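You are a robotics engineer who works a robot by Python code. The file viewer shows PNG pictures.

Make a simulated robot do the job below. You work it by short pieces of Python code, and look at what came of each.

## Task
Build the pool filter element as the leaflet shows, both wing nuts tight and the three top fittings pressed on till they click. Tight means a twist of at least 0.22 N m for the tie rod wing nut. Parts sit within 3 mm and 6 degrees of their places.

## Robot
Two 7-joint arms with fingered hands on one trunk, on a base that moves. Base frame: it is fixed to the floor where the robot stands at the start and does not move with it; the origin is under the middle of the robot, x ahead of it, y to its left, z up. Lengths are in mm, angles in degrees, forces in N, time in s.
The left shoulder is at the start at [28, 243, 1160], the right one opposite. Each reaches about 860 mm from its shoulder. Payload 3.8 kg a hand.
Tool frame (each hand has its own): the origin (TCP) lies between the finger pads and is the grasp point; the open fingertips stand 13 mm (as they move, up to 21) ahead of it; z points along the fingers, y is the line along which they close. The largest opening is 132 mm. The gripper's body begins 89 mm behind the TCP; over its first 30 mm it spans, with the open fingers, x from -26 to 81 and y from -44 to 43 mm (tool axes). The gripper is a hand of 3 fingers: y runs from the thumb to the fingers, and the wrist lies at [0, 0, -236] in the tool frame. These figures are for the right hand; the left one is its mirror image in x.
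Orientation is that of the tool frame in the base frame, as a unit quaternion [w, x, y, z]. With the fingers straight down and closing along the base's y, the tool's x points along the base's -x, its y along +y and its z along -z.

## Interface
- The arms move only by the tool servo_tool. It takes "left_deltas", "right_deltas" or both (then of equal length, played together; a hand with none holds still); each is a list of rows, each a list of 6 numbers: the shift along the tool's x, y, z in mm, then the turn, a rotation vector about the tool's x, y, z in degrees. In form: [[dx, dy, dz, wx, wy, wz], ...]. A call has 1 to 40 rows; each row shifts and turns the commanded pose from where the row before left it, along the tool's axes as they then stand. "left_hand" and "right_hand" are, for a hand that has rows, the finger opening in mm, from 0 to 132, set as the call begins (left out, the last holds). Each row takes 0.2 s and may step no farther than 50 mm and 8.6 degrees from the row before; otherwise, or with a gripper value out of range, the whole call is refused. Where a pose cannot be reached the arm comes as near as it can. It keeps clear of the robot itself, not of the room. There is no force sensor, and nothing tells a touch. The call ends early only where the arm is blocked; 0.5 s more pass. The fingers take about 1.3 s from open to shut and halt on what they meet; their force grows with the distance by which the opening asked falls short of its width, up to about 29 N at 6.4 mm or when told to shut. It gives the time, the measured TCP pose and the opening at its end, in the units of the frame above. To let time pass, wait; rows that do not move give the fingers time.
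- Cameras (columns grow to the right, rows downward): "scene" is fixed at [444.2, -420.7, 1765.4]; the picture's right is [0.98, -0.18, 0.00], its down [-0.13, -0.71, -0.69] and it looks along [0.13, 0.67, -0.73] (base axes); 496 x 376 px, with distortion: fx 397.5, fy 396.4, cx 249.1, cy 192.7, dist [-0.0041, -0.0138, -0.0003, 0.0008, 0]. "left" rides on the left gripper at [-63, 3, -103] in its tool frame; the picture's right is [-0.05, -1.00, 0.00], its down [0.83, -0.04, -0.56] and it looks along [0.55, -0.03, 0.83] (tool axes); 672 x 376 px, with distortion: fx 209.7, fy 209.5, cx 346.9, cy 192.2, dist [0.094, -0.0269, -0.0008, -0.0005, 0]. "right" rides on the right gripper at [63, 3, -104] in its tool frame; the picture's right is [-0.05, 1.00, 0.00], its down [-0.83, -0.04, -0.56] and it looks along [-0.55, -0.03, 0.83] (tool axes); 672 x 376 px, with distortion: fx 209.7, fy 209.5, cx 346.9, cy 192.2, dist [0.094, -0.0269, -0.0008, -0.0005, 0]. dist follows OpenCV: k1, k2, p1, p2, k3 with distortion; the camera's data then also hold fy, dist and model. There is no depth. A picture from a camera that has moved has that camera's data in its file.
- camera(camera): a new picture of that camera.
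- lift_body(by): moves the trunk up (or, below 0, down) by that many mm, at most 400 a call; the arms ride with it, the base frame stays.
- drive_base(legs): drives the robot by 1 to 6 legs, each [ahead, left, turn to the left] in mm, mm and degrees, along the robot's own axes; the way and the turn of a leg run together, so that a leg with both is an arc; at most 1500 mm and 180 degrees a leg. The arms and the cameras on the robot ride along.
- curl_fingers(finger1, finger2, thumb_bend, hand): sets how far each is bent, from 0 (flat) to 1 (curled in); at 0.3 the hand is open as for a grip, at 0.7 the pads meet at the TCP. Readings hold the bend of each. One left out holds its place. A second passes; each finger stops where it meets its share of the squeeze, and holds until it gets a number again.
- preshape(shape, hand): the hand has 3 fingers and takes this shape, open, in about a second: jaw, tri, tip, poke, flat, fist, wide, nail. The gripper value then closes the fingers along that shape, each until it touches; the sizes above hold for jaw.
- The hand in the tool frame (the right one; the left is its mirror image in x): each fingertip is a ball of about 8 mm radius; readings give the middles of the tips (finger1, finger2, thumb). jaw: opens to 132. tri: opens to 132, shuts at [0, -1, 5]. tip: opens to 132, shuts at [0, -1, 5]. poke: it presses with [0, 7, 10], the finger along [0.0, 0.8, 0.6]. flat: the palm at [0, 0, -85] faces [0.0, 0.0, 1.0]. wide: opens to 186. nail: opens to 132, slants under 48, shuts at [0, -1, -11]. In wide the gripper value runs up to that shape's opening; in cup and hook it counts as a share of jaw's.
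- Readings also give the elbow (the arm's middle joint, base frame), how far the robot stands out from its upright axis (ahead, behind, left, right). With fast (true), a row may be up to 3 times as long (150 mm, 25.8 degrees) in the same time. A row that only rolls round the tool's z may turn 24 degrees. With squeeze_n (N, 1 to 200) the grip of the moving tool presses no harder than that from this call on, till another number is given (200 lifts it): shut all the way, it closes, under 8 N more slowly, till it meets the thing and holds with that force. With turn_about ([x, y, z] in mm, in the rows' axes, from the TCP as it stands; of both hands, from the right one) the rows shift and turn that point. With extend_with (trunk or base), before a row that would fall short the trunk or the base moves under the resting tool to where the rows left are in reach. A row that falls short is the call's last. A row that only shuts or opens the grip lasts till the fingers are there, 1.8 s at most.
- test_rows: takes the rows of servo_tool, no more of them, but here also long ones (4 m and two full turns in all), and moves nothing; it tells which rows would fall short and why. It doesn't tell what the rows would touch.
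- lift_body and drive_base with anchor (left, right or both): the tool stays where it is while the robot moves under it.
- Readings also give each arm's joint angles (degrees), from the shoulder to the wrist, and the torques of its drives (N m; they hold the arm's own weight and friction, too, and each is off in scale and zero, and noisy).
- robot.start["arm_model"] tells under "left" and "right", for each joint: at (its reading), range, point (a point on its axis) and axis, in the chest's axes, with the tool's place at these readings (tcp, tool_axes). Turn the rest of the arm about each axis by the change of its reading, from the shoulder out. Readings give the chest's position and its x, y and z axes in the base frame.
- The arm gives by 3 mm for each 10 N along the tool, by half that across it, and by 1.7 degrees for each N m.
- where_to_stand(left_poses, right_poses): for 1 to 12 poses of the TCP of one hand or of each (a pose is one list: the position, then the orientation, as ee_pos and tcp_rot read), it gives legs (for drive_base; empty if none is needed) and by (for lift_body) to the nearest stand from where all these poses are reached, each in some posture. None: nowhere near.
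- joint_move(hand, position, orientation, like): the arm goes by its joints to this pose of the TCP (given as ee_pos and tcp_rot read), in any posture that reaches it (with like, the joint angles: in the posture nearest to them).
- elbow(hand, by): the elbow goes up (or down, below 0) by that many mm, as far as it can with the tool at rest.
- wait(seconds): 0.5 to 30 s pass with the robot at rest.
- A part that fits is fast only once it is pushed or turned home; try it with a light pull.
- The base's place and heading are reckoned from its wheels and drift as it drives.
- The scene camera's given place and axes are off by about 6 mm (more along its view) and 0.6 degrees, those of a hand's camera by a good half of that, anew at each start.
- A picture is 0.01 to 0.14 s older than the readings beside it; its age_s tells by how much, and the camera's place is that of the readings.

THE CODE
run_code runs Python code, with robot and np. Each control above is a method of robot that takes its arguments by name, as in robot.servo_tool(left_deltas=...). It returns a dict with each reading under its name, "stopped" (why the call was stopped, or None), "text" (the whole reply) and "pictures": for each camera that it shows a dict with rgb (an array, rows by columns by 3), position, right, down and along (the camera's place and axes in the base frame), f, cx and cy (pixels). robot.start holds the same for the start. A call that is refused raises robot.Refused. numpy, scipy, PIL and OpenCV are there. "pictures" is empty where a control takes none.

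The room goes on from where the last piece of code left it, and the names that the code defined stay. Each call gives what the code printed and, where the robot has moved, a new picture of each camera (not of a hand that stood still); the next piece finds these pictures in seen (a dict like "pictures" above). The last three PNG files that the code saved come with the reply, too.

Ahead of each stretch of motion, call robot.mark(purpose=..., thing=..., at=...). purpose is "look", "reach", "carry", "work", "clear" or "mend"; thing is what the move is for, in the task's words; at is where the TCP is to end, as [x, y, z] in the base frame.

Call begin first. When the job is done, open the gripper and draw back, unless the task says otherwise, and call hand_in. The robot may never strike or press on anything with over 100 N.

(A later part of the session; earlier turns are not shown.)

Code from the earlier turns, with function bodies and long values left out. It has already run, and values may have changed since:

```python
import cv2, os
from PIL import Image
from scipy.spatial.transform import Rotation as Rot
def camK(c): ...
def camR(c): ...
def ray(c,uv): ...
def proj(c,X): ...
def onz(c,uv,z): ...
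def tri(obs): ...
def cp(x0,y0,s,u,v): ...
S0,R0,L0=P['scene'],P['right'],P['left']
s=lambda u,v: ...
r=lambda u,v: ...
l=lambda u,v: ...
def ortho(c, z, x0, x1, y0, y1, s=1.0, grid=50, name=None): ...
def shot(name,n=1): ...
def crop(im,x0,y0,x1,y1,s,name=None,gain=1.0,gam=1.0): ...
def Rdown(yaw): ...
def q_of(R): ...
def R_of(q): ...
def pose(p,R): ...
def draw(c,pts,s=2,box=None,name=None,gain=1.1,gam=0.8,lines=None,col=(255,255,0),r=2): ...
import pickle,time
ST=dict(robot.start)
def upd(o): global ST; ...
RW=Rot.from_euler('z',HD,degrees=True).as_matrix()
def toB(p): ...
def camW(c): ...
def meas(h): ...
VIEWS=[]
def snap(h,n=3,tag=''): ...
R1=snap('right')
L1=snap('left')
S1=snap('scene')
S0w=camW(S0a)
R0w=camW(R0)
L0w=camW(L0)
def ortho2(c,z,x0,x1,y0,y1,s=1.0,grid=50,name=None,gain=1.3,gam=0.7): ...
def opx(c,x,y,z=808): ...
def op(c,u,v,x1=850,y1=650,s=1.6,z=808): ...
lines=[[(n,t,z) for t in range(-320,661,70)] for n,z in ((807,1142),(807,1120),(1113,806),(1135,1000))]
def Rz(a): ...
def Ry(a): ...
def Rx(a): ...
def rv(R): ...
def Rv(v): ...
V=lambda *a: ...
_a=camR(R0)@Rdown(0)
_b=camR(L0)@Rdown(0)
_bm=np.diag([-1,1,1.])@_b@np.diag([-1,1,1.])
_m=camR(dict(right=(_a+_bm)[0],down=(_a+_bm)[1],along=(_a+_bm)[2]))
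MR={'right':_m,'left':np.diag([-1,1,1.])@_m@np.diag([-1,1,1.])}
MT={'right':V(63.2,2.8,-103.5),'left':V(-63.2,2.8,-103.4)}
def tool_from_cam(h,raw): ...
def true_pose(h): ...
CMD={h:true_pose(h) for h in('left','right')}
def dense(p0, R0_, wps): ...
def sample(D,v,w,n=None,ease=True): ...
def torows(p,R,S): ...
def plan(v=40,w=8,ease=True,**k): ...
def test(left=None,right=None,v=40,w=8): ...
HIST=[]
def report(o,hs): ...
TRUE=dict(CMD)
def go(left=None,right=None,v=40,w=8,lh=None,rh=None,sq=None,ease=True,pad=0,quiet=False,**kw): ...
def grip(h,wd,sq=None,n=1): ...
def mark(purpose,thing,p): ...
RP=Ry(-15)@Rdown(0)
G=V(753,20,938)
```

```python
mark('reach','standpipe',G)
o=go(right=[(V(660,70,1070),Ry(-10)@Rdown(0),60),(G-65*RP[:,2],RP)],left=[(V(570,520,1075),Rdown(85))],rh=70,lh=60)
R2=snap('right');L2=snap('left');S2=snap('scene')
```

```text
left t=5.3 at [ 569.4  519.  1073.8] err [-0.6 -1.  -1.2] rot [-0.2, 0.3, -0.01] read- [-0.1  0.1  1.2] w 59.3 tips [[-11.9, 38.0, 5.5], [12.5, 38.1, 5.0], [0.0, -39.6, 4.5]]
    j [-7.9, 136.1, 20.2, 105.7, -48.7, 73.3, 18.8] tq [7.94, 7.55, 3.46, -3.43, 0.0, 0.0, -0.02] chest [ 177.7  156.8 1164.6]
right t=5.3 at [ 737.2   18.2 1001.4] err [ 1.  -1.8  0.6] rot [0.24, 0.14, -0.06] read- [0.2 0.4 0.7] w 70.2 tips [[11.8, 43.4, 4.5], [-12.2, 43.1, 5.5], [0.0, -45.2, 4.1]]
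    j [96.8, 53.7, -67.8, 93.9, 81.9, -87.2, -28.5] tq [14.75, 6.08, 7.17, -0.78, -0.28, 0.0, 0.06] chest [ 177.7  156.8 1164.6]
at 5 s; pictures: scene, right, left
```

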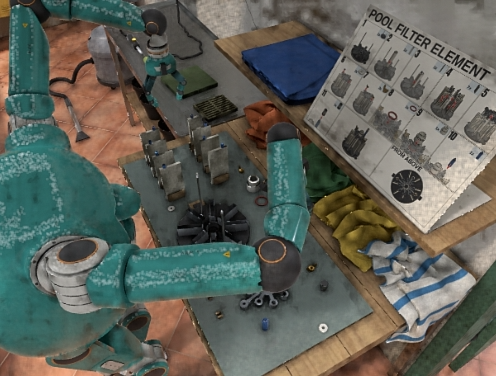

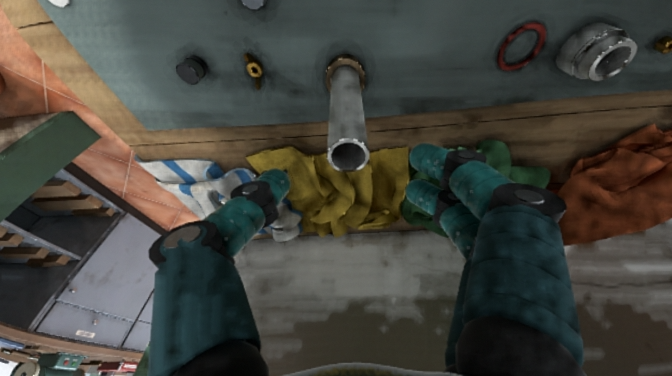

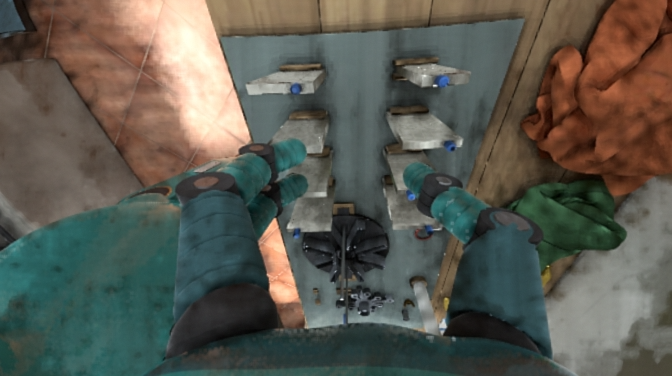

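```python
crop(R2['rgb'],160,0,400,190,6,'a.png',1.7,0.7)
crop(L2['rgb'],210,10,530,170,5,'b.png',1.3,0.7)
crop(R2['rgb'],480,0,672,110,7,'c.png',1.7,0.7)
```

```text
at 5 s; pictures: a.png, b.png, c.png
```

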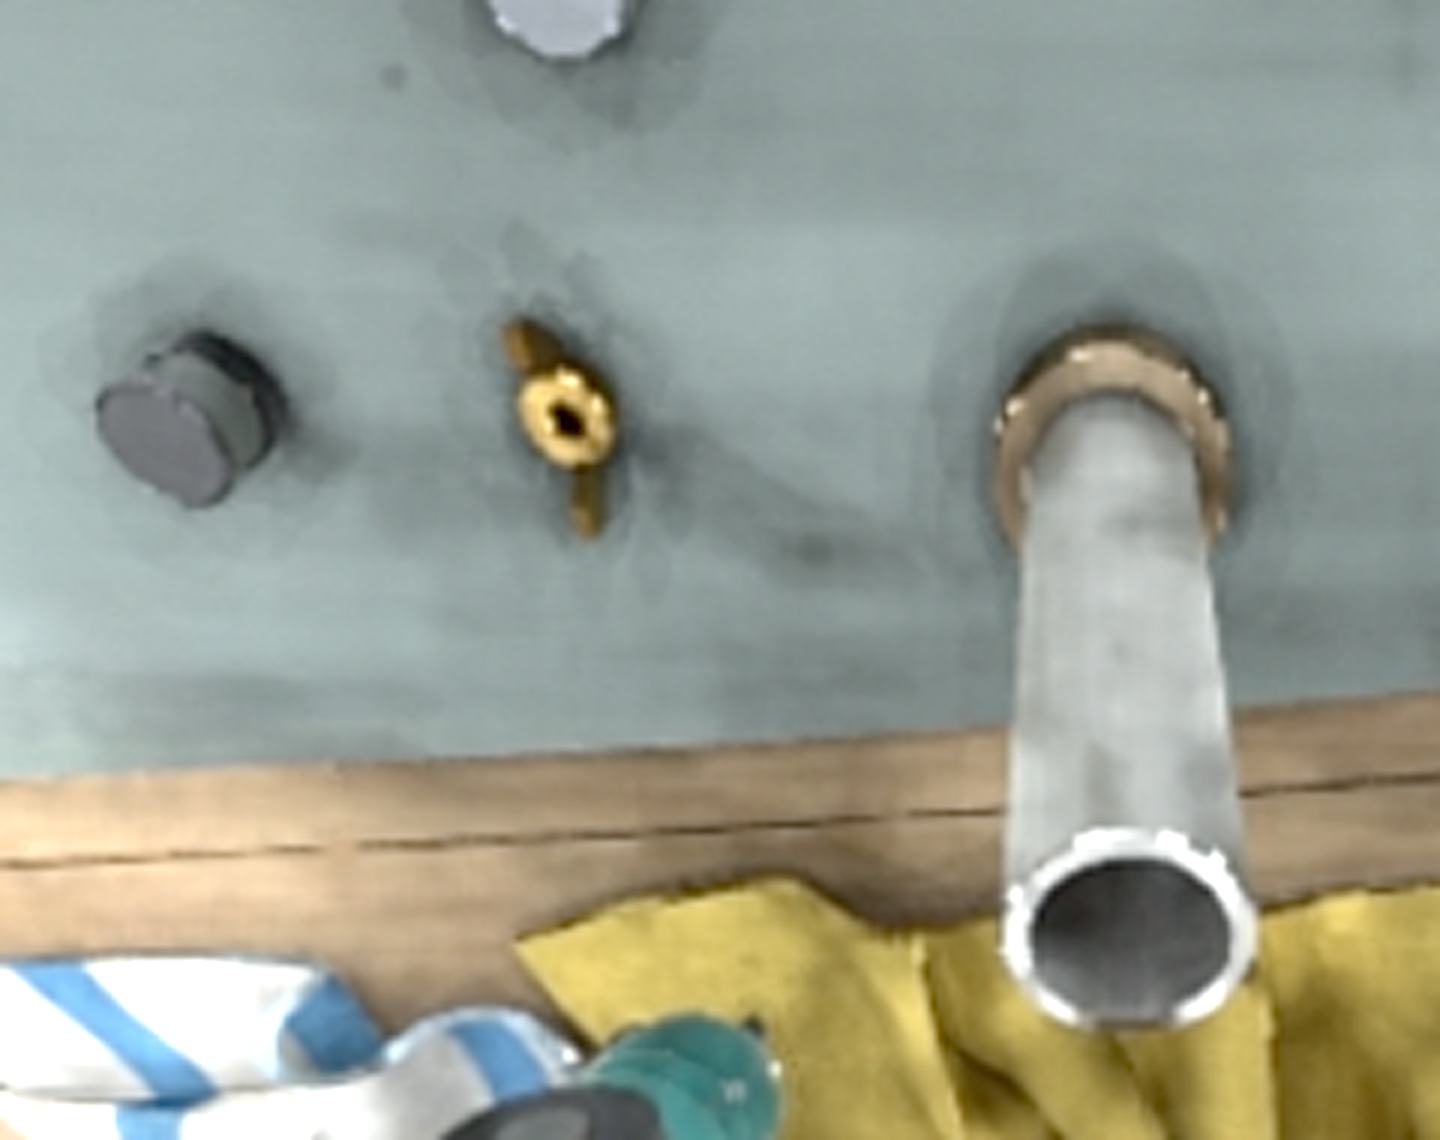

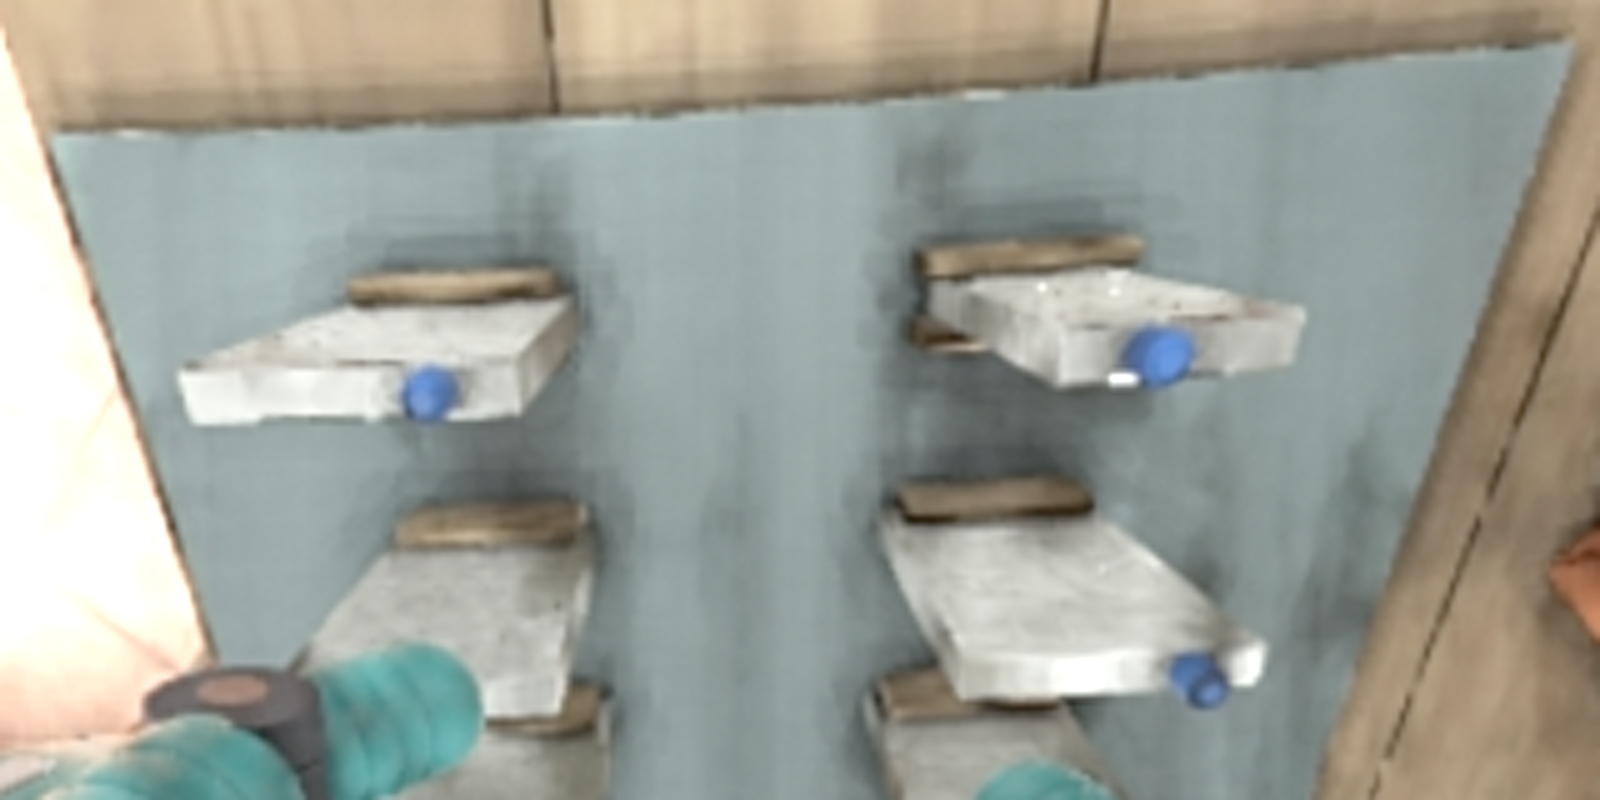

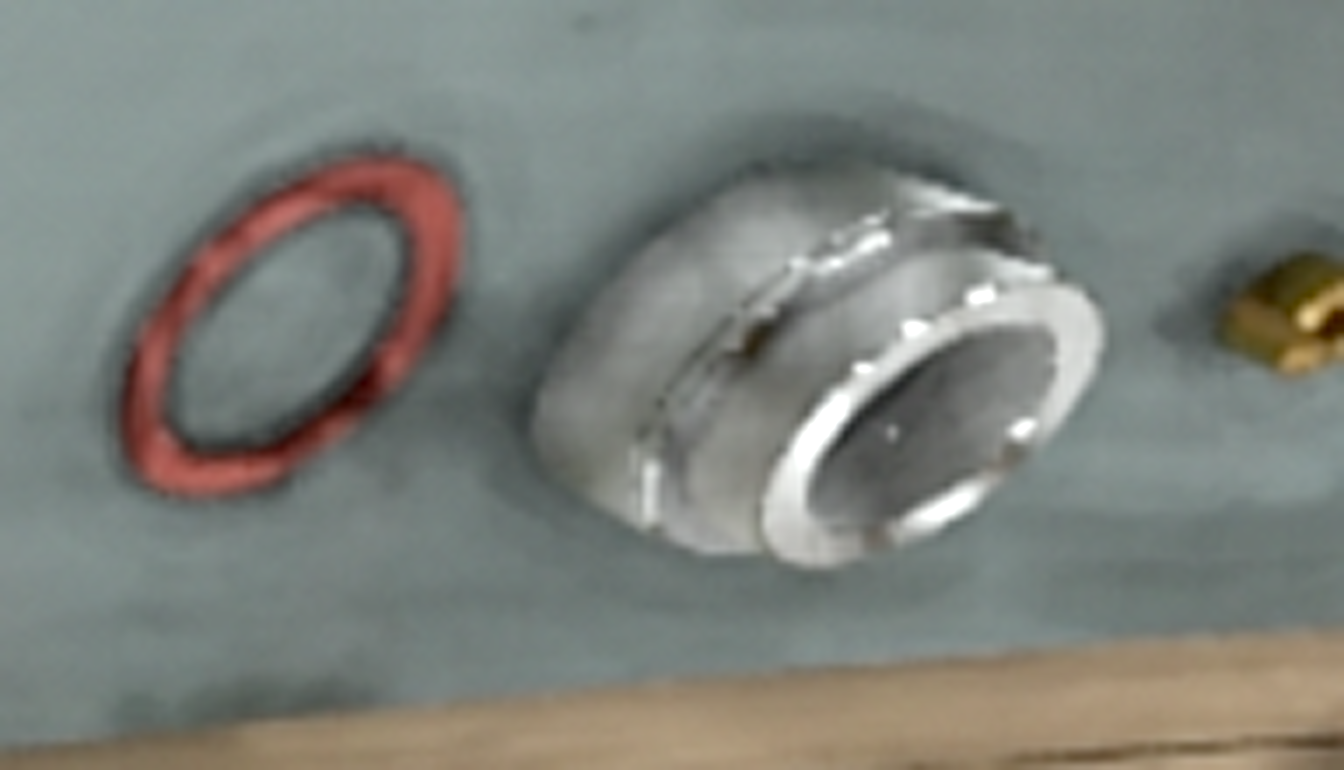

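```python
def sphere_outline(c,X,r,n=40):
    d=X-c['position'];D=np.linalg.norm(d);d/=D
    a=np.cross(d,[0.3,0.2,1]);a/=np.linalg.norm(a);b=np.cross(d,a)
    rr=r*np.sqrt(1-(r/D)**2);C=X-d*r*r/D
    th=np.linspace(0,2*np.pi,n);return C+rr*(np.outer(np.cos(th),a)+np.outer(np.sin(th),b))
def circ(C,r,n=48,R=None):
    th=np.linspace(0,2*np.pi,n);L=np.c_[r*np.cos(th),r*np.sin(th),0*th]
    return np.array(C)+(L if R is None else L@R.T)
def vstack(ims,name):
    W=max(i.width for i in ims);H=sum(i.height for i in ims);I=Image.new('RGB',(W,H));y=0
    for i in ims: I.paste(i,(0,y));y+=i.height
    I.save(name)
def hstack(ims,name=None):
    H=max(i.height for i in ims);W=sum(i.width for i in ims);I=Image.new('RGB',(W,H));x=0
    for i in ims: I.paste(i,(x,0));x+=i.width
    if name:I.save(name)
    return I
def tipsW(c,tips):
    p,R=tool_from_cam(c['name'],c['raw']);return p+np.array(tips)@R.T
ims=[]
for c,tips in ((R2,[[12,43.3,5],[-12,43.3,5],[0,-45,4.2]]),(L2,[[-12,38,5],[12,38,5],[0,-39.6,4.3]])):
    T=tipsW(c,tips);ims.append(draw(c,T,6,(230,120,470,240),None,1.7,0.7,lines=[sphere_outline(c,t,8) for t in T]))
vstack(ims,'a.png')
```

```text
at 5 s; pictures: a.png
```

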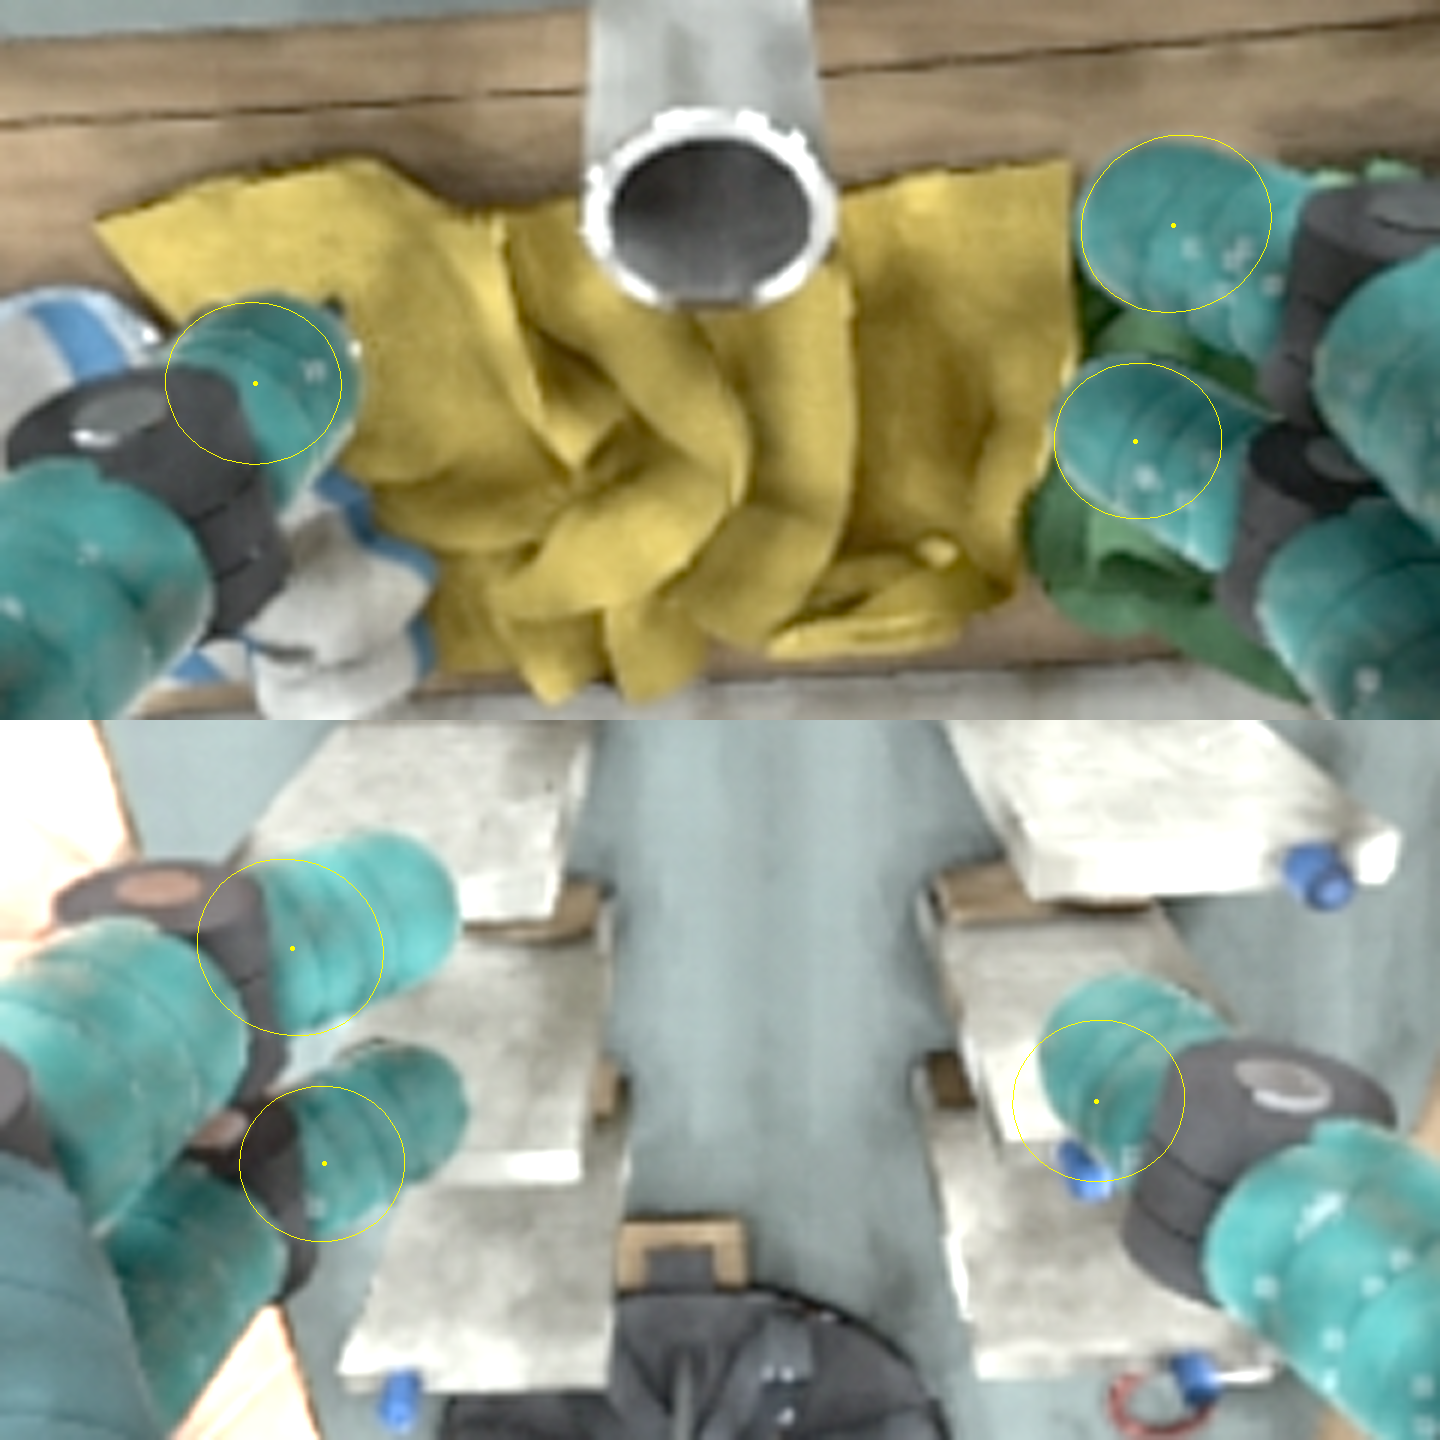

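```python
from scipy.optimize import least_squares
from scipy.ndimage import map_coordinates,gaussian_filter
def fproj(c,X):
    Q=(np.asarray(X,float)-c['position'])@c['Rm'].T
    zz=np.maximum(Q[...,2],1e-3);a=Q[...,0]/zz;b=Q[...,1]/zz;r2=a*a+b*b
    k1,k2,p1,p2,k3=c['dist'];rad=1+k1*r2+k2*r2*r2
    u=c['f']*(a*rad+2*p1*a*b+p2*(r2+2*a*a))+c['cx'];v=c['fy']*(b*rad+p1*(r2+2*b*b)+2*p2*a*b)+c['cy']
    bad=(Q[...,2]<=1)|(r2>3.8)
    return np.stack([np.where(bad,-99,u),np.where(bad,-99,v)],-1)
CAL={'right':np.zeros(6),'left':np.zeros(6),'scene':np.zeros(6),'odo':np.zeros(3)}
def campose(c,cal):
    h=c['name'];d=cal[h]
    if h=='scene':
        return c['raw']['position']+d[:3],camR(c['raw'])@Rv(d[3:]).T
    if 'tool' not in c: c['tool']=tool_from_cam(h,c['raw'])
    p,R=c['tool']
    if c.get('pre'):
        o=cal['odo'];Z=Rz(o[2]);p=Z@(p-V(500,200,0))+V(500+o[0],200+o[1],0);R=Z@R
    return p+R@(MT[h]+d[:3]),MR[h]@Rv(d[3:]).T@R.T
def applycal(c,cal=None):
    p,M=campose(c,cal or CAL);c['position']=p;c['Rm']=M;c['right'],c['down'],c['along']=M;return c
for c,n in ((R0w,'right'),(L0w,'left'),(S0w,'scene')):
    c['name']=n;c['raw']={k:np.array(c[k]) for k in('position','right','down','along')};c['pre']=n!='scene';c['id']=len(VIEWS);VIEWS.append(c)
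for c in VIEWS: applycal(c)
def gray(c):
    if 'g' not in c:
        g=c['rgb'].astype(np.float32).mean(2);c['g']=np.sqrt(g+4)
    return c['g']
def handmask(c):
    m=np.ones(c['rgb'].shape[:2],np.uint8)
    a=c['rgb'].astype(float);teal=((a[...,1]>1.45*a[...,0])&(a[...,2]>1.35*a[...,0])).astype(np.uint8)
    m[cv2.dilate(teal,np.ones((11,11),np.uint8))>0]=0
    if c['name']!='scene':
        m[175:,140:290]=0;m[175:,430:590]=0;m[(355 if c['name']=='right' else 315):,:]=0
    return m
def match(A,B,zs=(807.,),nmax=250,thr=0.86,srch=7):
    gA,gB=gray(A),gray(B);mA,mB=handmask(A),handmask(B);out=[]
    pts=cv2.goodFeaturesToTrack(cv2.GaussianBlur(gA,(0,0),1.0),nmax,0.004,7,mask=mA,blockSize=5)
    for uv in pts[:,0]:
        best=None
        o,d=ray(A,uv)
        if d[2]>-0.35: continue
        for z in zs:
            X=o+d*(z-o[2])/d[2]
            ub=fproj(B,X)
            if not(10<ub[0]<gB.shape[1]-10 and 10<ub[1]<gB.shape[0]-10) or not mB[int(ub[1]),int(ub[0])]: continue
            sc=[]
            for c in(A,B):
                J=np.array([fproj(c,X+e)-fproj(c,X) for e in(V(1,0,0),V(0,1,0))]);sc.append(1/np.sqrt(abs(np.linalg.det(J))))
            if max(sc)/min(sc)>2.8: continue
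            st=max(sc)*0.6;hw=10;k=np.arange(-hw-srch*2,hw+srch*2+1)*st
            Gd=X+np.stack([*np.meshgrid(k,k,indexing='ij'),np.zeros((len(k),)*2)],-1)
            ps=[]
            for c,g,s_ in((A,gA,sc[0]),(B,gB,sc[1])):
                u=fproj(c,Gd).astype(np.float32);p=cv2.remap(g,u[...,0],u[...,1],cv2.INTER_CUBIC,borderValue=0)
                sg=np.sqrt(max(max(sc)**2-s_**2,0)*0.5)/st+0.3
                ps.append(cv2.GaussianBlur(p,(0,0),sg))
            T=ps[0][2*srch:-2*srch,2*srch:-2*srch]
            if T.min()<=0.5 or T.std()<0.1: continue
            N=cv2.matchTemplate(ps[1],T,cv2.TM_CCOEFF_NORMED);i,j=np.unravel_index(N.argmax(),N.shape)
            if N[i,j]<thr or not(1<i<N.shape[0]-2 and 1<j<N.shape[1]-2): continue
            H=np.array([[N[i+1,j]+N[i-1,j]-2*N[i,j],(N[i+1,j+1]+N[i-1,j-1]-N[i+1,j-1]-N[i-1,j+1])/4],[0,N[i,j+1]+N[i,j-1]-2*N[i,j]]]);H[1,0]=H[0,1]
            ev=np.linalg.eigvalsh(-H)
            if ev[0]<0.012 or ev[0]/ev[1]<0.15: continue
            dl=-np.linalg.solve(H,[(N[i+1,j]-N[i-1,j])/2,(N[i,j+1]-N[i,j-1])/2])
            Xb=X+V((i+dl[0]-2*srch)*st,(j+dl[1]-2*srch)*st,0)
            if best is None or N[i,j]>best[0]: best=(N[i,j],z,fproj(B,Xb))
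        if best: out.append((A,B,np.array(uv,float),best[2],best[1],best[0]))
    return out
M=[]
vs=dict(R0=R0w,R1=R1,R2=R2,L0=L0w,L1=L1,L2=L2,S0=S0w,S2=S2)
import itertools
t0=time.time()
for a,b in itertools.combinations(vs,2):
    if a[0]=='S' and b[0]=='S':continue
    m=match(vs[a],vs[b],(808.,0.),400);M+=m;print(a,b,len(m),sum(x[4]==0 for x in m),end=' | ')
print(time.time()-t0)
```

```text
R0 R1 9 1 | R0 R2 2 0 | R0 L0 2 2 | R0 L1 4 4 | R0 L2 0 0 | R0 S0 8 0 | R0 S2 4 0 | R1 R2 13 11 | R1 L0 4 0 | R1 L1 3 0 | R1 L2 1 0 | R1 S0 12 1 | R1 S2 13 1 | R2 L0 0 0 | R2 L1 0 0 | R2 L2 0 0 | R2 S0 2 0 | R2 S2 2 0 | L0 L1 16 13 | L0 L2 0 0 | L0 S0 12 10 | L0 S2 9 6 | L1 L2 24 3 | L1 S0 14 13 | L1 S2 7 5 | L2 S0 2 0 | L2 S2 2 0 | 8.787244081497192
at 5 s; pictures: none, as the robot has not moved
```

```python
ims=[]
TIP={}
for c,tips in ((R1,[[12,74,4.9],[-12,74,4.9],[0,-75.3,4.1]]),(L1,[[-12,74,4.9],[12,74,4.9],[0,-75.3,4.1]]),(R0w,[[12,74,4.9],[-12,74,4.9],[0,-75.3,4.1]])):
    T=tipsW(c,tips);ims.append(draw(c,T,4,(170,110,530,230),None,1.5,0.7,lines=[sphere_outline(c,t,8) for t in T]))
vstack(ims,'a.png')
```

```text
at 5 s; pictures: a.png
```

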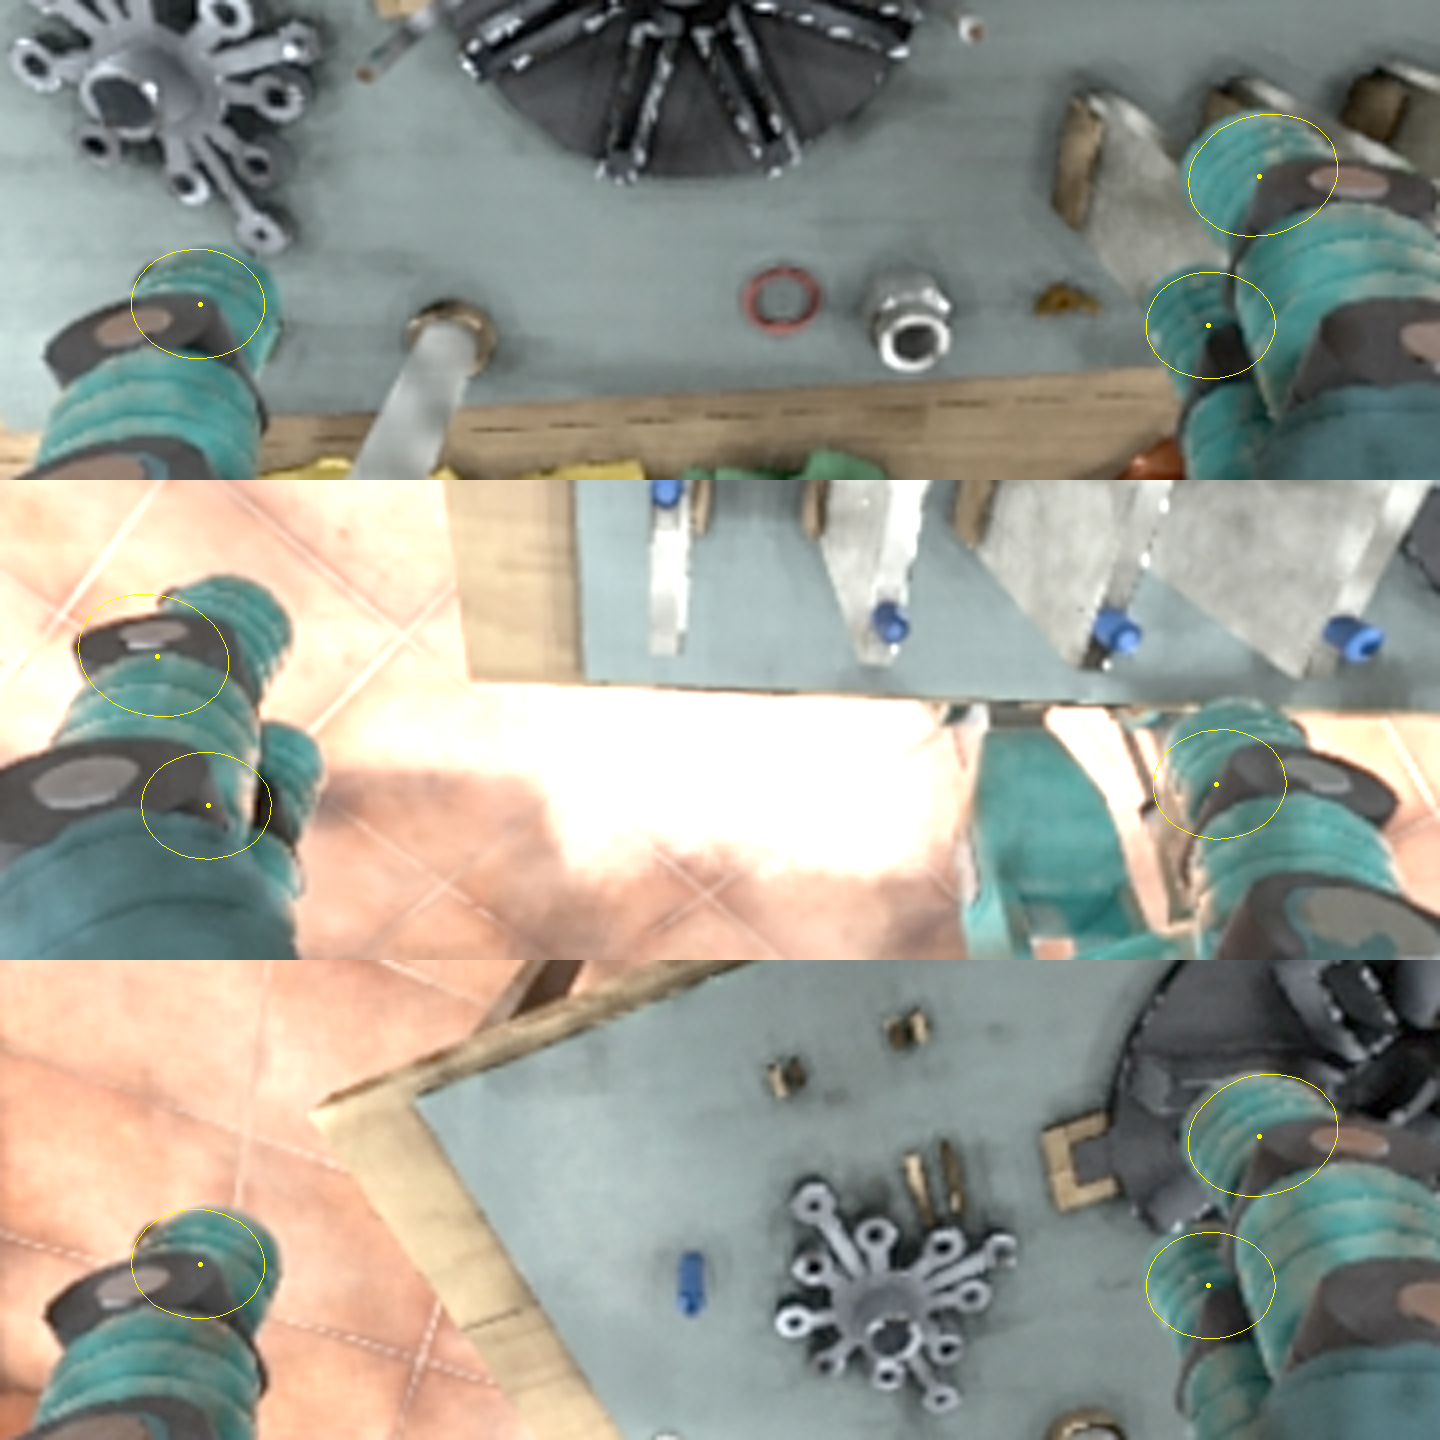

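```python
def cpx(x0,y0,s,pts,dy=0): return [cp(x0,y0,s,u,v-dy) for u,v in pts]
TIPOBS=[] # (view, finger index, centre in tool frame, [uv])
def addtip(c,i,cen,uvs): TIPOBS.append((c,i,V(*cen),uvs))
addtip(R1,2,(0,-75.3,4.1),cpx(170,110,4,[(279,300),(268,265),(240,249),(210,247),(277,330)]))
addtip(R1,0,(12,74,4.9),cpx(170,110,4,[(1182,168),(1195,135),(1225,117),(1255,113),(1188,200)]))
addtip(R1,1,(-12,74,4.9),cpx(170,110,4,[(1147,320),(1160,290),(1185,274),(1205,270),(1153,350)]))
addtip(L1,0,(-12,74,4.9),cpx(170,110,4,[(291,635),(280,603),(255,582),(222,576),(283,665)],480))
addtip(L1,1,(12,74,4.9),cpx(170,110,4,[(321,768),(312,742),(290,725),(270,720),(315,795)],480))
addtip(L1,2,(0,-75.3,4.1),cpx(170,110,4,[(1166,745),(1180,717),(1210,702),(1245,699),(1168,775)],480))
addtip(R2,2,(0,-44.8,4.2),cpx(230,120,6,[(362,385),(352,335),(320,303),(270,292),(352,425)]))
addtip(R2,0,(12,43.2,5),cpx(230,120,6,[(1078,215),(1095,170),(1135,143),(1180,137),(1090,262),(1130,297)]))
addtip(R2,1,(-12,43.2,5),cpx(230,120,6,[(1056,432),(1070,388),(1105,360),(1145,354),(1070,475),(1105,508)]))
addtip(L2,0,(-12,38.1,5),cpx(230,120,6,[(460,915),(447,868),(415,838),(375,831),(448,962),(410,992)],720))
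addtip(L2,1,(12,38.1,5),cpx(230,120,6,[(469,1112),(457,1072),(430,1047),(390,1042),(455,1155),(420,1183)],720))
addtip(L2,2,(0,-39.7,4.2),cpx(230,120,6,[(1040,1052),(1052,1008),(1085,980),(1125,972),(1052,1100),(1080,1135)],720))
PTS={}  # name -> list of (view, uv)
def addp(n,*obs): PTS.setdefault(n,[]).extend(obs)
def opraw(c,u,v):
    d=dict(c);d.update(c['raw']);return (c,proj(d,[850-v/1.6,650-u/1.6,808])[0])
s=lambda u,v:(S0w,cp(130,100,4,u,v)); r=lambda u,v:(R0w,cp(300,20,4,u,v)); l=lambda u,v:(L0w,cp(0,0,2.5,u,v))
addp('washer1',s(773,912),r(147,848),opraw(R1,1427,286))
addp('washer2',r(1283,135),l(773,197),opraw(R1,532,613))
addp('rodR',opraw(R1,1024,397),opraw(S0w,662,387));addp('rodL',opraw(R1,561,407),opraw(S0w,348,389))
addp('pipe',(R1,cp(220,170,10,425,717)),opraw(S0w,843,20),(R2,cp(160,0,6,1131,932)))
addp('outlet',opraw(R1,579,124),opraw(S0w,535,131),(R2,cp(480,0,7,930,428)))
addp('oring',opraw(R1,705,177),opraw(S0w,702,174),(R2,cp(480,0,7,296,326)))
addp('nut1',opraw(S0w,1162,176),(R2,cp(160,0,6,567,421)))
addp('manA',opraw(R1,1209,526),opraw(S0w,1175,525),r(293,600));addp('manB',opraw(R1,1150,264),opraw(S0w,1121,268),r(421,797))
addp('man',opraw(R1,1215,377),opraw(S0w,1124,381),r(372,738))
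addp('N4nip',(L1,cp(300,0,4,147,446)),(L2,cp(210,10,5,427,396)),l(88,260))
addp('matNL',(L1,cp(300,0,4,66,637)),(L2,cp(210,10,5,53,134)),l(472,405) )
PTS['matNL']=PTS['matNL'][:2]
addp('matFL',(L2,cp(210,10,5,1573,42)),(S0w,cp(140,100,7,600,213)))
addp('matFR',s(972,848),r(188,980),opraw(R1,1458,62))
def undist(c,uv):
    p=cv2.undistortPointsIter(np.array(uv,float).reshape(-1,1,2),camK(c),np.array(c['dist'],float),None,None,(3,100,1e-9))[:,0]
    d=np.c_[p,np.ones(len(p))];return d/np.linalg.norm(d,axis=1)[:,None]
EDGE=[] # (view, edge id, uvs): mat edges
def solve(verbose=True):
    tr=[[(m[0],m[2]),(m[1],m[3])] for m in M]+list(PTS.values())
    zpr=[m[4] for m in M]+[None]*len(PTS)
    wt=np.array([1/0.6]*len(M)+[1/0.45]*len(PTS))
    ti=np.array([i for i,t in enumerate(tr) for _ in t]);vi=np.array([c['id'] for t in tr for c,_ in t])
    dc=np.array([undist(c,uv)[0] for t in tr for c,uv in t]);ff=np.array([c['f']/d[2]**1.3 for (c,_),d in zip([o for t in tr for o in t],dc)])
    tipd=[undist(c,uvs) for c,i,cen,uvs in TIPOBS];edd=[undist(c,uvs) for c,i,uvs in EDGE]
    def unpack(x): return {'right':x[:6],'left':x[6:12],'scene':x[12:18],'odo':x[18:21]}
    def f(x,full=False):
        cal=unpack(x);ps=[campose(c,cal) for c in VIEWS]
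        O=np.array([p[0] for p in ps])[vi];Ms=np.array([p[1] for p in ps])[vi]
        D=np.einsum('nij,ni->nj',Ms,dc);Pm=np.eye(3)-D[:,:,None]*D[:,None,:]
        w=np.ones(len(D))
        for it in range(2):
            A=np.zeros((len(tr),3,3));b=np.zeros((len(tr),3));np.add.at(A,ti,Pm*w[:,None,None]);np.add.at(b,ti,np.einsum('nij,nj->ni',Pm,O)*w[:,None])
            for i,z in enumerate(zpr):
                if z is not None: k=(1e-4 if it==0 else 1/(8. if z>0 else 15.)**2);A[i,2,2]+=k;b[i,2]+=k*z
            X=np.linalg.solve(A,b[...,None])[...,0];dist=np.linalg.norm(X[ti]-O,axis=1);w=(ff*wt[ti]/dist)**2
        e=np.einsum('nij,nj->ni',Pm,X[ti]-O)*np.sqrt(w)[:,None]
        en=np.sqrt(np.bincount(ti,(e**2).sum(1)));rob=1/np.sqrt(1+(en/2.5)**2);rob[len(M):]=np.maximum(rob[len(M):],.6)
        res=[(e*rob[ti][:,None]).ravel()];tres=[]
        for (c,i,cen,uvs),d in zip(TIPOBS,tipd):
            dd=cal[c['name']];Dt=d@(MR[c['name']]@Rv(dd[3:]).T);o=MT[c['name']]+dd[:3]
            ce=cen+(V(0,-x[21],x[22]) if i<2 else V(0,x[23],x[24]));v=ce-o
            q=np.linalg.norm(v-(Dt@v)[:,None]*Dt,axis=1)-x[25];tres.append(q);res.append(q/0.5)
        eres=[]
        for (c,i,uvs),d in zip(EDGE,edd):
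            o,Mx=ps[c['id']];Dw=d@Mx;t=(x[26]-o[2])/Dw[:,2];Y=(o+Dw*t[:,None]-V(600,166,0))@Rz(x[27])
            q=(Y[:,i//2]-x[28+i]);eres.append(q);q=q/(t/c['f']*0.7);res.append(q/np.sqrt(1+(q/2)**2))
        res+=[x[0:3]/3,x[3:6]/.35,x[6:9]/3,x[9:12]/.35,x[12:15]/7,x[15:18]/.6,x[18:21]/V(6,6,.5),x[21:25]/1.,[(x[25]-8)/.4],(x[26:32]-x0[26:32])/20]
        if full: return X,en,tres,eres
        return np.concatenate(res)
    x0=np.r_[np.zeros(25),8,808,0,-205,205,-430,430]
    so=least_squares(f,globals().get('XS',x0),x_scale='jac');x=so.x
    cov=np.linalg.inv(so.jac.T@so.jac);sd=np.sqrt(np.diag(cov))
    globals()['XS']=x;CAL.update(unpack(x.copy()))
    for c in VIEWS: applycal(c)
    X,en,tres,eres=f(x,True)
    if verbose:
        for n,a,b in(('right',0,6),('left',6,12),('scene',12,18),('odo',18,21),('tip',21,26),('mat',26,32)): print(n,np.round(x[a:b],2).tolist(),'+-',np.round(sd[a:b],2).tolist())
        print('match med',np.median(en[:len(M)]),'out',(en[:len(M)]>4).sum(),'tip rms',np.sqrt(np.mean(np.concatenate(tres)**2)))
        for n,Xi,e in zip(PTS,X[len(M):],en[len(M):]): print(n,Xi,round(e,1),end=' | ')
        if eres: print('\nedges',[(c['id'],i,round(q.mean(),1),round(q.std(),1)) for (c,i,_),q in zip(EDGE,eres)])
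    return dict(zip(PTS,X[len(M):]))
PX=solve()
```

```text
right [0.49, -0.66, -0.73, -0.14, -0.15, 0.53] +- [0.34, 0.46, 0.75, 0.07, 0.07, 0.06]
left [0.98, 4.59, -6.63, -0.27, 0.18, -0.25] +- [0.32, 0.46, 0.75, 0.06, 0.06, 0.07]
scene [10.42, -1.59, 3.39, -0.01, 0.43, 0.39] +- [1.97, 2.04, 2.85, 0.07, 0.11, 0.08]
odo [2.31, 1.87, 0.2] +- [0.47, 0.61, 0.04]
tip [0.8, -0.23, 0.54, 1.29, 8.15] +- [0.42, 0.67, 0.48, 0.68, 0.14]
mat [808.0, 0.0, -205.0, 205.0, -430.0, 430.0] +- [20.0, 20.0, 20.0, 20.0, 20.0, 20.0]
match med 0.6377676839073284 out 16 tip rms 0.44850982375816595
washer1 [ 665.6 -238.2  812.9] 0.3 | washer2 [468.8 317.  812.6] 0.6 | rodR [547.7  86.5 995. ] 0.3 | rodL [546.  245.1 994.7] 0.1 | pipe [749.8  17.9 960. ] 2.4 | outlet [744.5 275.2 852.8] 1.4 | oring [736.5 207.1 815.9] 0.7 | nut1 [734.5 -82.  822.5] 0.8 | manA [517.3 -92.8 825.8] 2.1 | manB [674.7 -59.3 826.1] 1.0 | man [596.7 -76.1 855.8] 1.8 | N4nip [516.3 550.8 962.8] 1.1 | matNL [389.1 593.7 808.4] 0.1 | matFL [795.3 598.3 812.5] 0.9 | matFR [ 805.2 -261.9  810.1] 1.3 |
at 5 s; pictures: none, as the robot has not moved
```

```python
def snapcurve(c,X,rng=2.5,thr=6,mask=None,fn=None,sign=0,tang=1.5):
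    U=fproj(c,X);T=np.gradient(U,axis=0);T/=np.linalg.norm(T,axis=1)[:,None]+1e-9;N=np.c_[T[:,1],-T[:,0]]
    im=c['rgb'].astype(np.float32) if fn is None else fn(c['rgb'].astype(np.float32))[...,None]
    H,W=im.shape[:2];k=np.arange(-rng-1,rng+1.01,.25);out=[];idx=[]
    for j,(u,t,n) in enumerate(zip(U,T,N)):
        if not(4<u[0]<W-5 and 3<u[1]<H-4):continue
        if mask is not None and not mask[int(u[1]),int(u[0])]:continue
        Pp=u+k[None,:,None]*n+np.linspace(-tang,tang,5)[:,None,None]*t
        pr=np.stack([map_coordinates(im[...,ch],[Pp[...,1],Pp[...,0]],order=1,mode='nearest').mean(0) for ch in range(im.shape[2])],-1)
        pr=gaussian_filter(pr,(2,0));g=np.gradient(pr,.25,axis=0)
        g=np.linalg.norm(g,axis=1) if sign==0 else sign*g.mean(1)
        g2=g[4:-4];i=g2.argmax()
        if g2[i]<thr or i in(0,len(g2)-1):continue
        i+=4;d=(g[i-1]-g[i+1])/(2*(g[i-1]+g[i+1]-2*g[i]));out.append(u+(k[i]+.25*d)*n);idx.append(j)
    return np.array(out),np.array(idx,int)
XS[26:32]=[810,0.66,-209,200,-430,430]
def matedges(c):
    x=XS;Z=Rz(x[27]);out=[]
    for i in range(4):
        s_=np.linspace(-415,415,60) if i<2 else np.linspace(-195,190,30)
        L=np.c_[np.full_like(s_,x[28+i]),s_,0*s_] if i<2 else np.c_[s_,np.full_like(s_,x[28+i]),0*s_]
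        X=L@Z.T+V(600,166,x[26]);cc=Z.T@(c['position']-V(600,166,0))
        if (cc[i//2]-x[28+i])*(1 if i%2 else -1)>30: continue
        uv,idx=snapcurve(c,X,3,0.02,handmask(c),fn=lambda a:(a[...,0]-a[...,2])/(a[...,0]+a[...,2]+20))
        if len(uv)>=6: out.append((c,i,uv))
    return out
EDGE=[e for c in(R0w,R1,R2,L0w,L1,L2,S0w) for e in matedges(c)]
PX=solve()
EDGE=[e for c in(R0w,R1,R2,L0w,L1,L2,S0w) for e in matedges(c)]
PX=solve()
def basemodel(C,a0,zt,r0=27,r1=106,hw=8.5,rs=78):
    L=[]
    for k in range(8):
        a=a0+22.5+45*k;re=rs if k==4 else r1
        L.append(np.array([[r0,-hw,0],[re,-hw,0],[re,hw,0],[r0,hw,0],[r0,-hw,0]])@Rz(a).T+V(C[0],C[1],zt))
    return L
C=(PX['rodR']+PX['rodL'])/2;print(C)
ln=basemodel(C,0.6,850)+[circ((C[0],C[1],817),112),circ((C[0],C[1],840),19)]+[[PX[k],PX[k]*V(1,1,0)+V(0,0,817)] for k in('rodR','rodL')]
draw(R1,None,7,(240,0,440,180),'a.png',1.6,0.65,lines=ln)
draw(L1,None,7,(490,0,672,170),'b.png',1.6,0.65,lines=ln)
draw(R0w,None,7,(425,55,615,200),'c.png',1.6,0.65,lines=ln)
```

```text
right [0.44, -0.81, -0.95, -0.12, -0.13, 0.54] +- [0.27, 0.38, 0.69, 0.04, 0.04, 0.05]
left [0.89, 4.3, -7.09, -0.28, 0.17, -0.21] +- [0.28, 0.39, 0.67, 0.05, 0.05, 0.05]
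scene [8.64, -3.09, 7.13, -0.04, 0.42, 0.29] +- [1.7, 1.81, 2.31, 0.06, 0.1, 0.06]
odo [2.55, 1.81, 0.19] +- [0.34, 0.52, 0.03]
tip [0.96, -0.41, 0.31, 1.04, 8.15] +- [0.38, 0.65, 0.42, 0.66, 0.14]
mat [809.46, 0.66, -207.45, 203.89, -430.78, 431.12] +- [0.95, 0.05, 0.48, 0.54, 1.01, 0.26]
match med 0.6940116005810679 out 17 tip rms 0.4491548644557854
washer1 [ 665.9 -239.3  812.4] 0.4 | washer2 [468.9 316.8 812.5] 0.5 | rodR [547.6  86.5 995.7] 0.6 | rodL [545.6 244.4 996.5] 0.6 | pipe [750.1  17.6 959.8] 3.0 | outlet [744.5 274.8 853. ] 1.5 | oring [736.5 206.8 816.2] 0.7 | nut1 [734.8 -82.6 821.9] 0.2 | manA [517.2 -93.3 825.8] 2.0 | manB [675.  -59.9 825.9] 1.2 | man [596.8 -76.6 855.8] 1.8 | N4nip [516.7 550.7 963.1] 1.4 | matNL [387.6 594.2 805.3] 0.2 | matFL [795.8 598.4 812.8] 0.2 | matFR [ 806.2 -263.3  809.3] 1.0 | 
edges [(6, 1, np.float64(0.3), np.float64(0.8)), (6, 2, np.float64(0.0), np.float64(0.3)), (0, 1, np.float64(-0.2), np.float64(0.5)), (0, 2, np.float64(0.1), np.float64(0.4)), (0, 3, np.float64(-0.7), np.float64(2.1)), (3, 1, np.float64(0.1), np.float64(0.4)), (3, 2, np.float64(-0.1), np.float64(0.2)), (7, 0, np.float64(-0.3), np.float64(0.5)), (7, 3, np.float64(0.1), np.float64(0.3)), (1, 0, np.float64(0.2), np.float64(0.7)), (1, 3, np.float64(0.3), np.float64(0.3)), (4, 0, np.float64(0.2), np.float64(0.7)), (4, 1, np.float64(-0.1), np.float64(0.7)), (4, 3, np.float64(-0.2), np.float64(0.2)), (8, 1, np.float64(-0.4), np.float64(1.3)), (8, 3, np.float64(0.9), np.float64(5.5))]
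right [0.46, -0.87, -1.01, -0.12, -0.14, 0.51] +- [0.27, 0.37, 0.69, 0.04, 0.04, 0.05]
left [0.89, 4.28, -7.18, -0.28, 0.16, -0.21] +- [0.29, 0.39, 0.67, 0.05, 0.05, 0.06]
scene [8.57, -3.32, 7.17, -0.04, 0.4, 0.3] +- [1.7, 1.8, 2.31, 0.06, 0.1, 0.06]
odo [2.58, 1.71, 0.18] +- [0.34, 0.51, 0.03]
tip [0.98, -0.46, 0.28, 0.95, 8.15] +- [0.39, 0.65, 0.42, 0.66, 0.14]
mat [809.45, 0.66, -207.44, 204.11, -430.94, 431.13] +- [0.95, 0.05, 0.48, 0.53, 1.0, 0.26]
match med 0.6917889065767585 out 17 tip rms 0.4481595245412334
washer1 [ 666.2 -239.3  812.5] 0.5 | washer2 [468.9 316.8 812.4] 0.5 | rodR [547.7  86.4 995.7] 0.6 | rodL [545.6 244.3 996.5] 0.6 | pipe [750.2  17.6 959.8] 3.1 | outlet [744.4 274.9 853. ] 1.5 | oring [736.5 206.7 816.2] 0.7 | nut1 [734.9 -82.7 821.9] 0.1 | manA [517.4 -93.4 825.8] 2.1 | manB [675.2 -59.9 825.9] 1.2 | man [597.  -76.6 855.8] 1.8 | N4nip [516.7 550.7 963.1] 1.4 | matNL [387.4 594.2 805. ] 0.2 | matFL [795.8 598.4 812.9] 0.2 | matFR [ 806.5 -263.3  809.3] 1.0 | 
edges [(6, 1, np.float64(0.2), np.float64(0.8)), (6, 2, np.float64(0.1), np.float64(0.3)), (0, 1, np.float64(-0.3), np.float64(0.5)), (0, 2, np.float64(0.0), np.float64(0.4)), (0, 3, np.float64(0.1), np.float64(0.2)), (3, 1, np.float64(0.1), np.float64(0.5)), (3, 2, np.float64(-0.1), np.float64(0.2)), (7, 0, np.float64(-0.2), np.float64(0.5)), (7, 3, np.float64(0.0), np.float64(0.3)), (1, 0, np.float64(0.2), np.float64(0.7)), (1, 3, np.float64(0.3), np.float64(0.3)), (4, 0, np.float64(0.2), np.float64(0.7)), (4, 1, np.float64(0.2), np.float64(1.5)), (4, 3, np.float64(-0.1), np.float64(0.2)), (8, 1, np.float64(-0.5), np.float64(1.3)), (8, 3, np.float64(1.1), np.float64(5.3))]
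[546.6 165.4 996.1]
at 5 s; pictures: a.png, b.png, c.png
```

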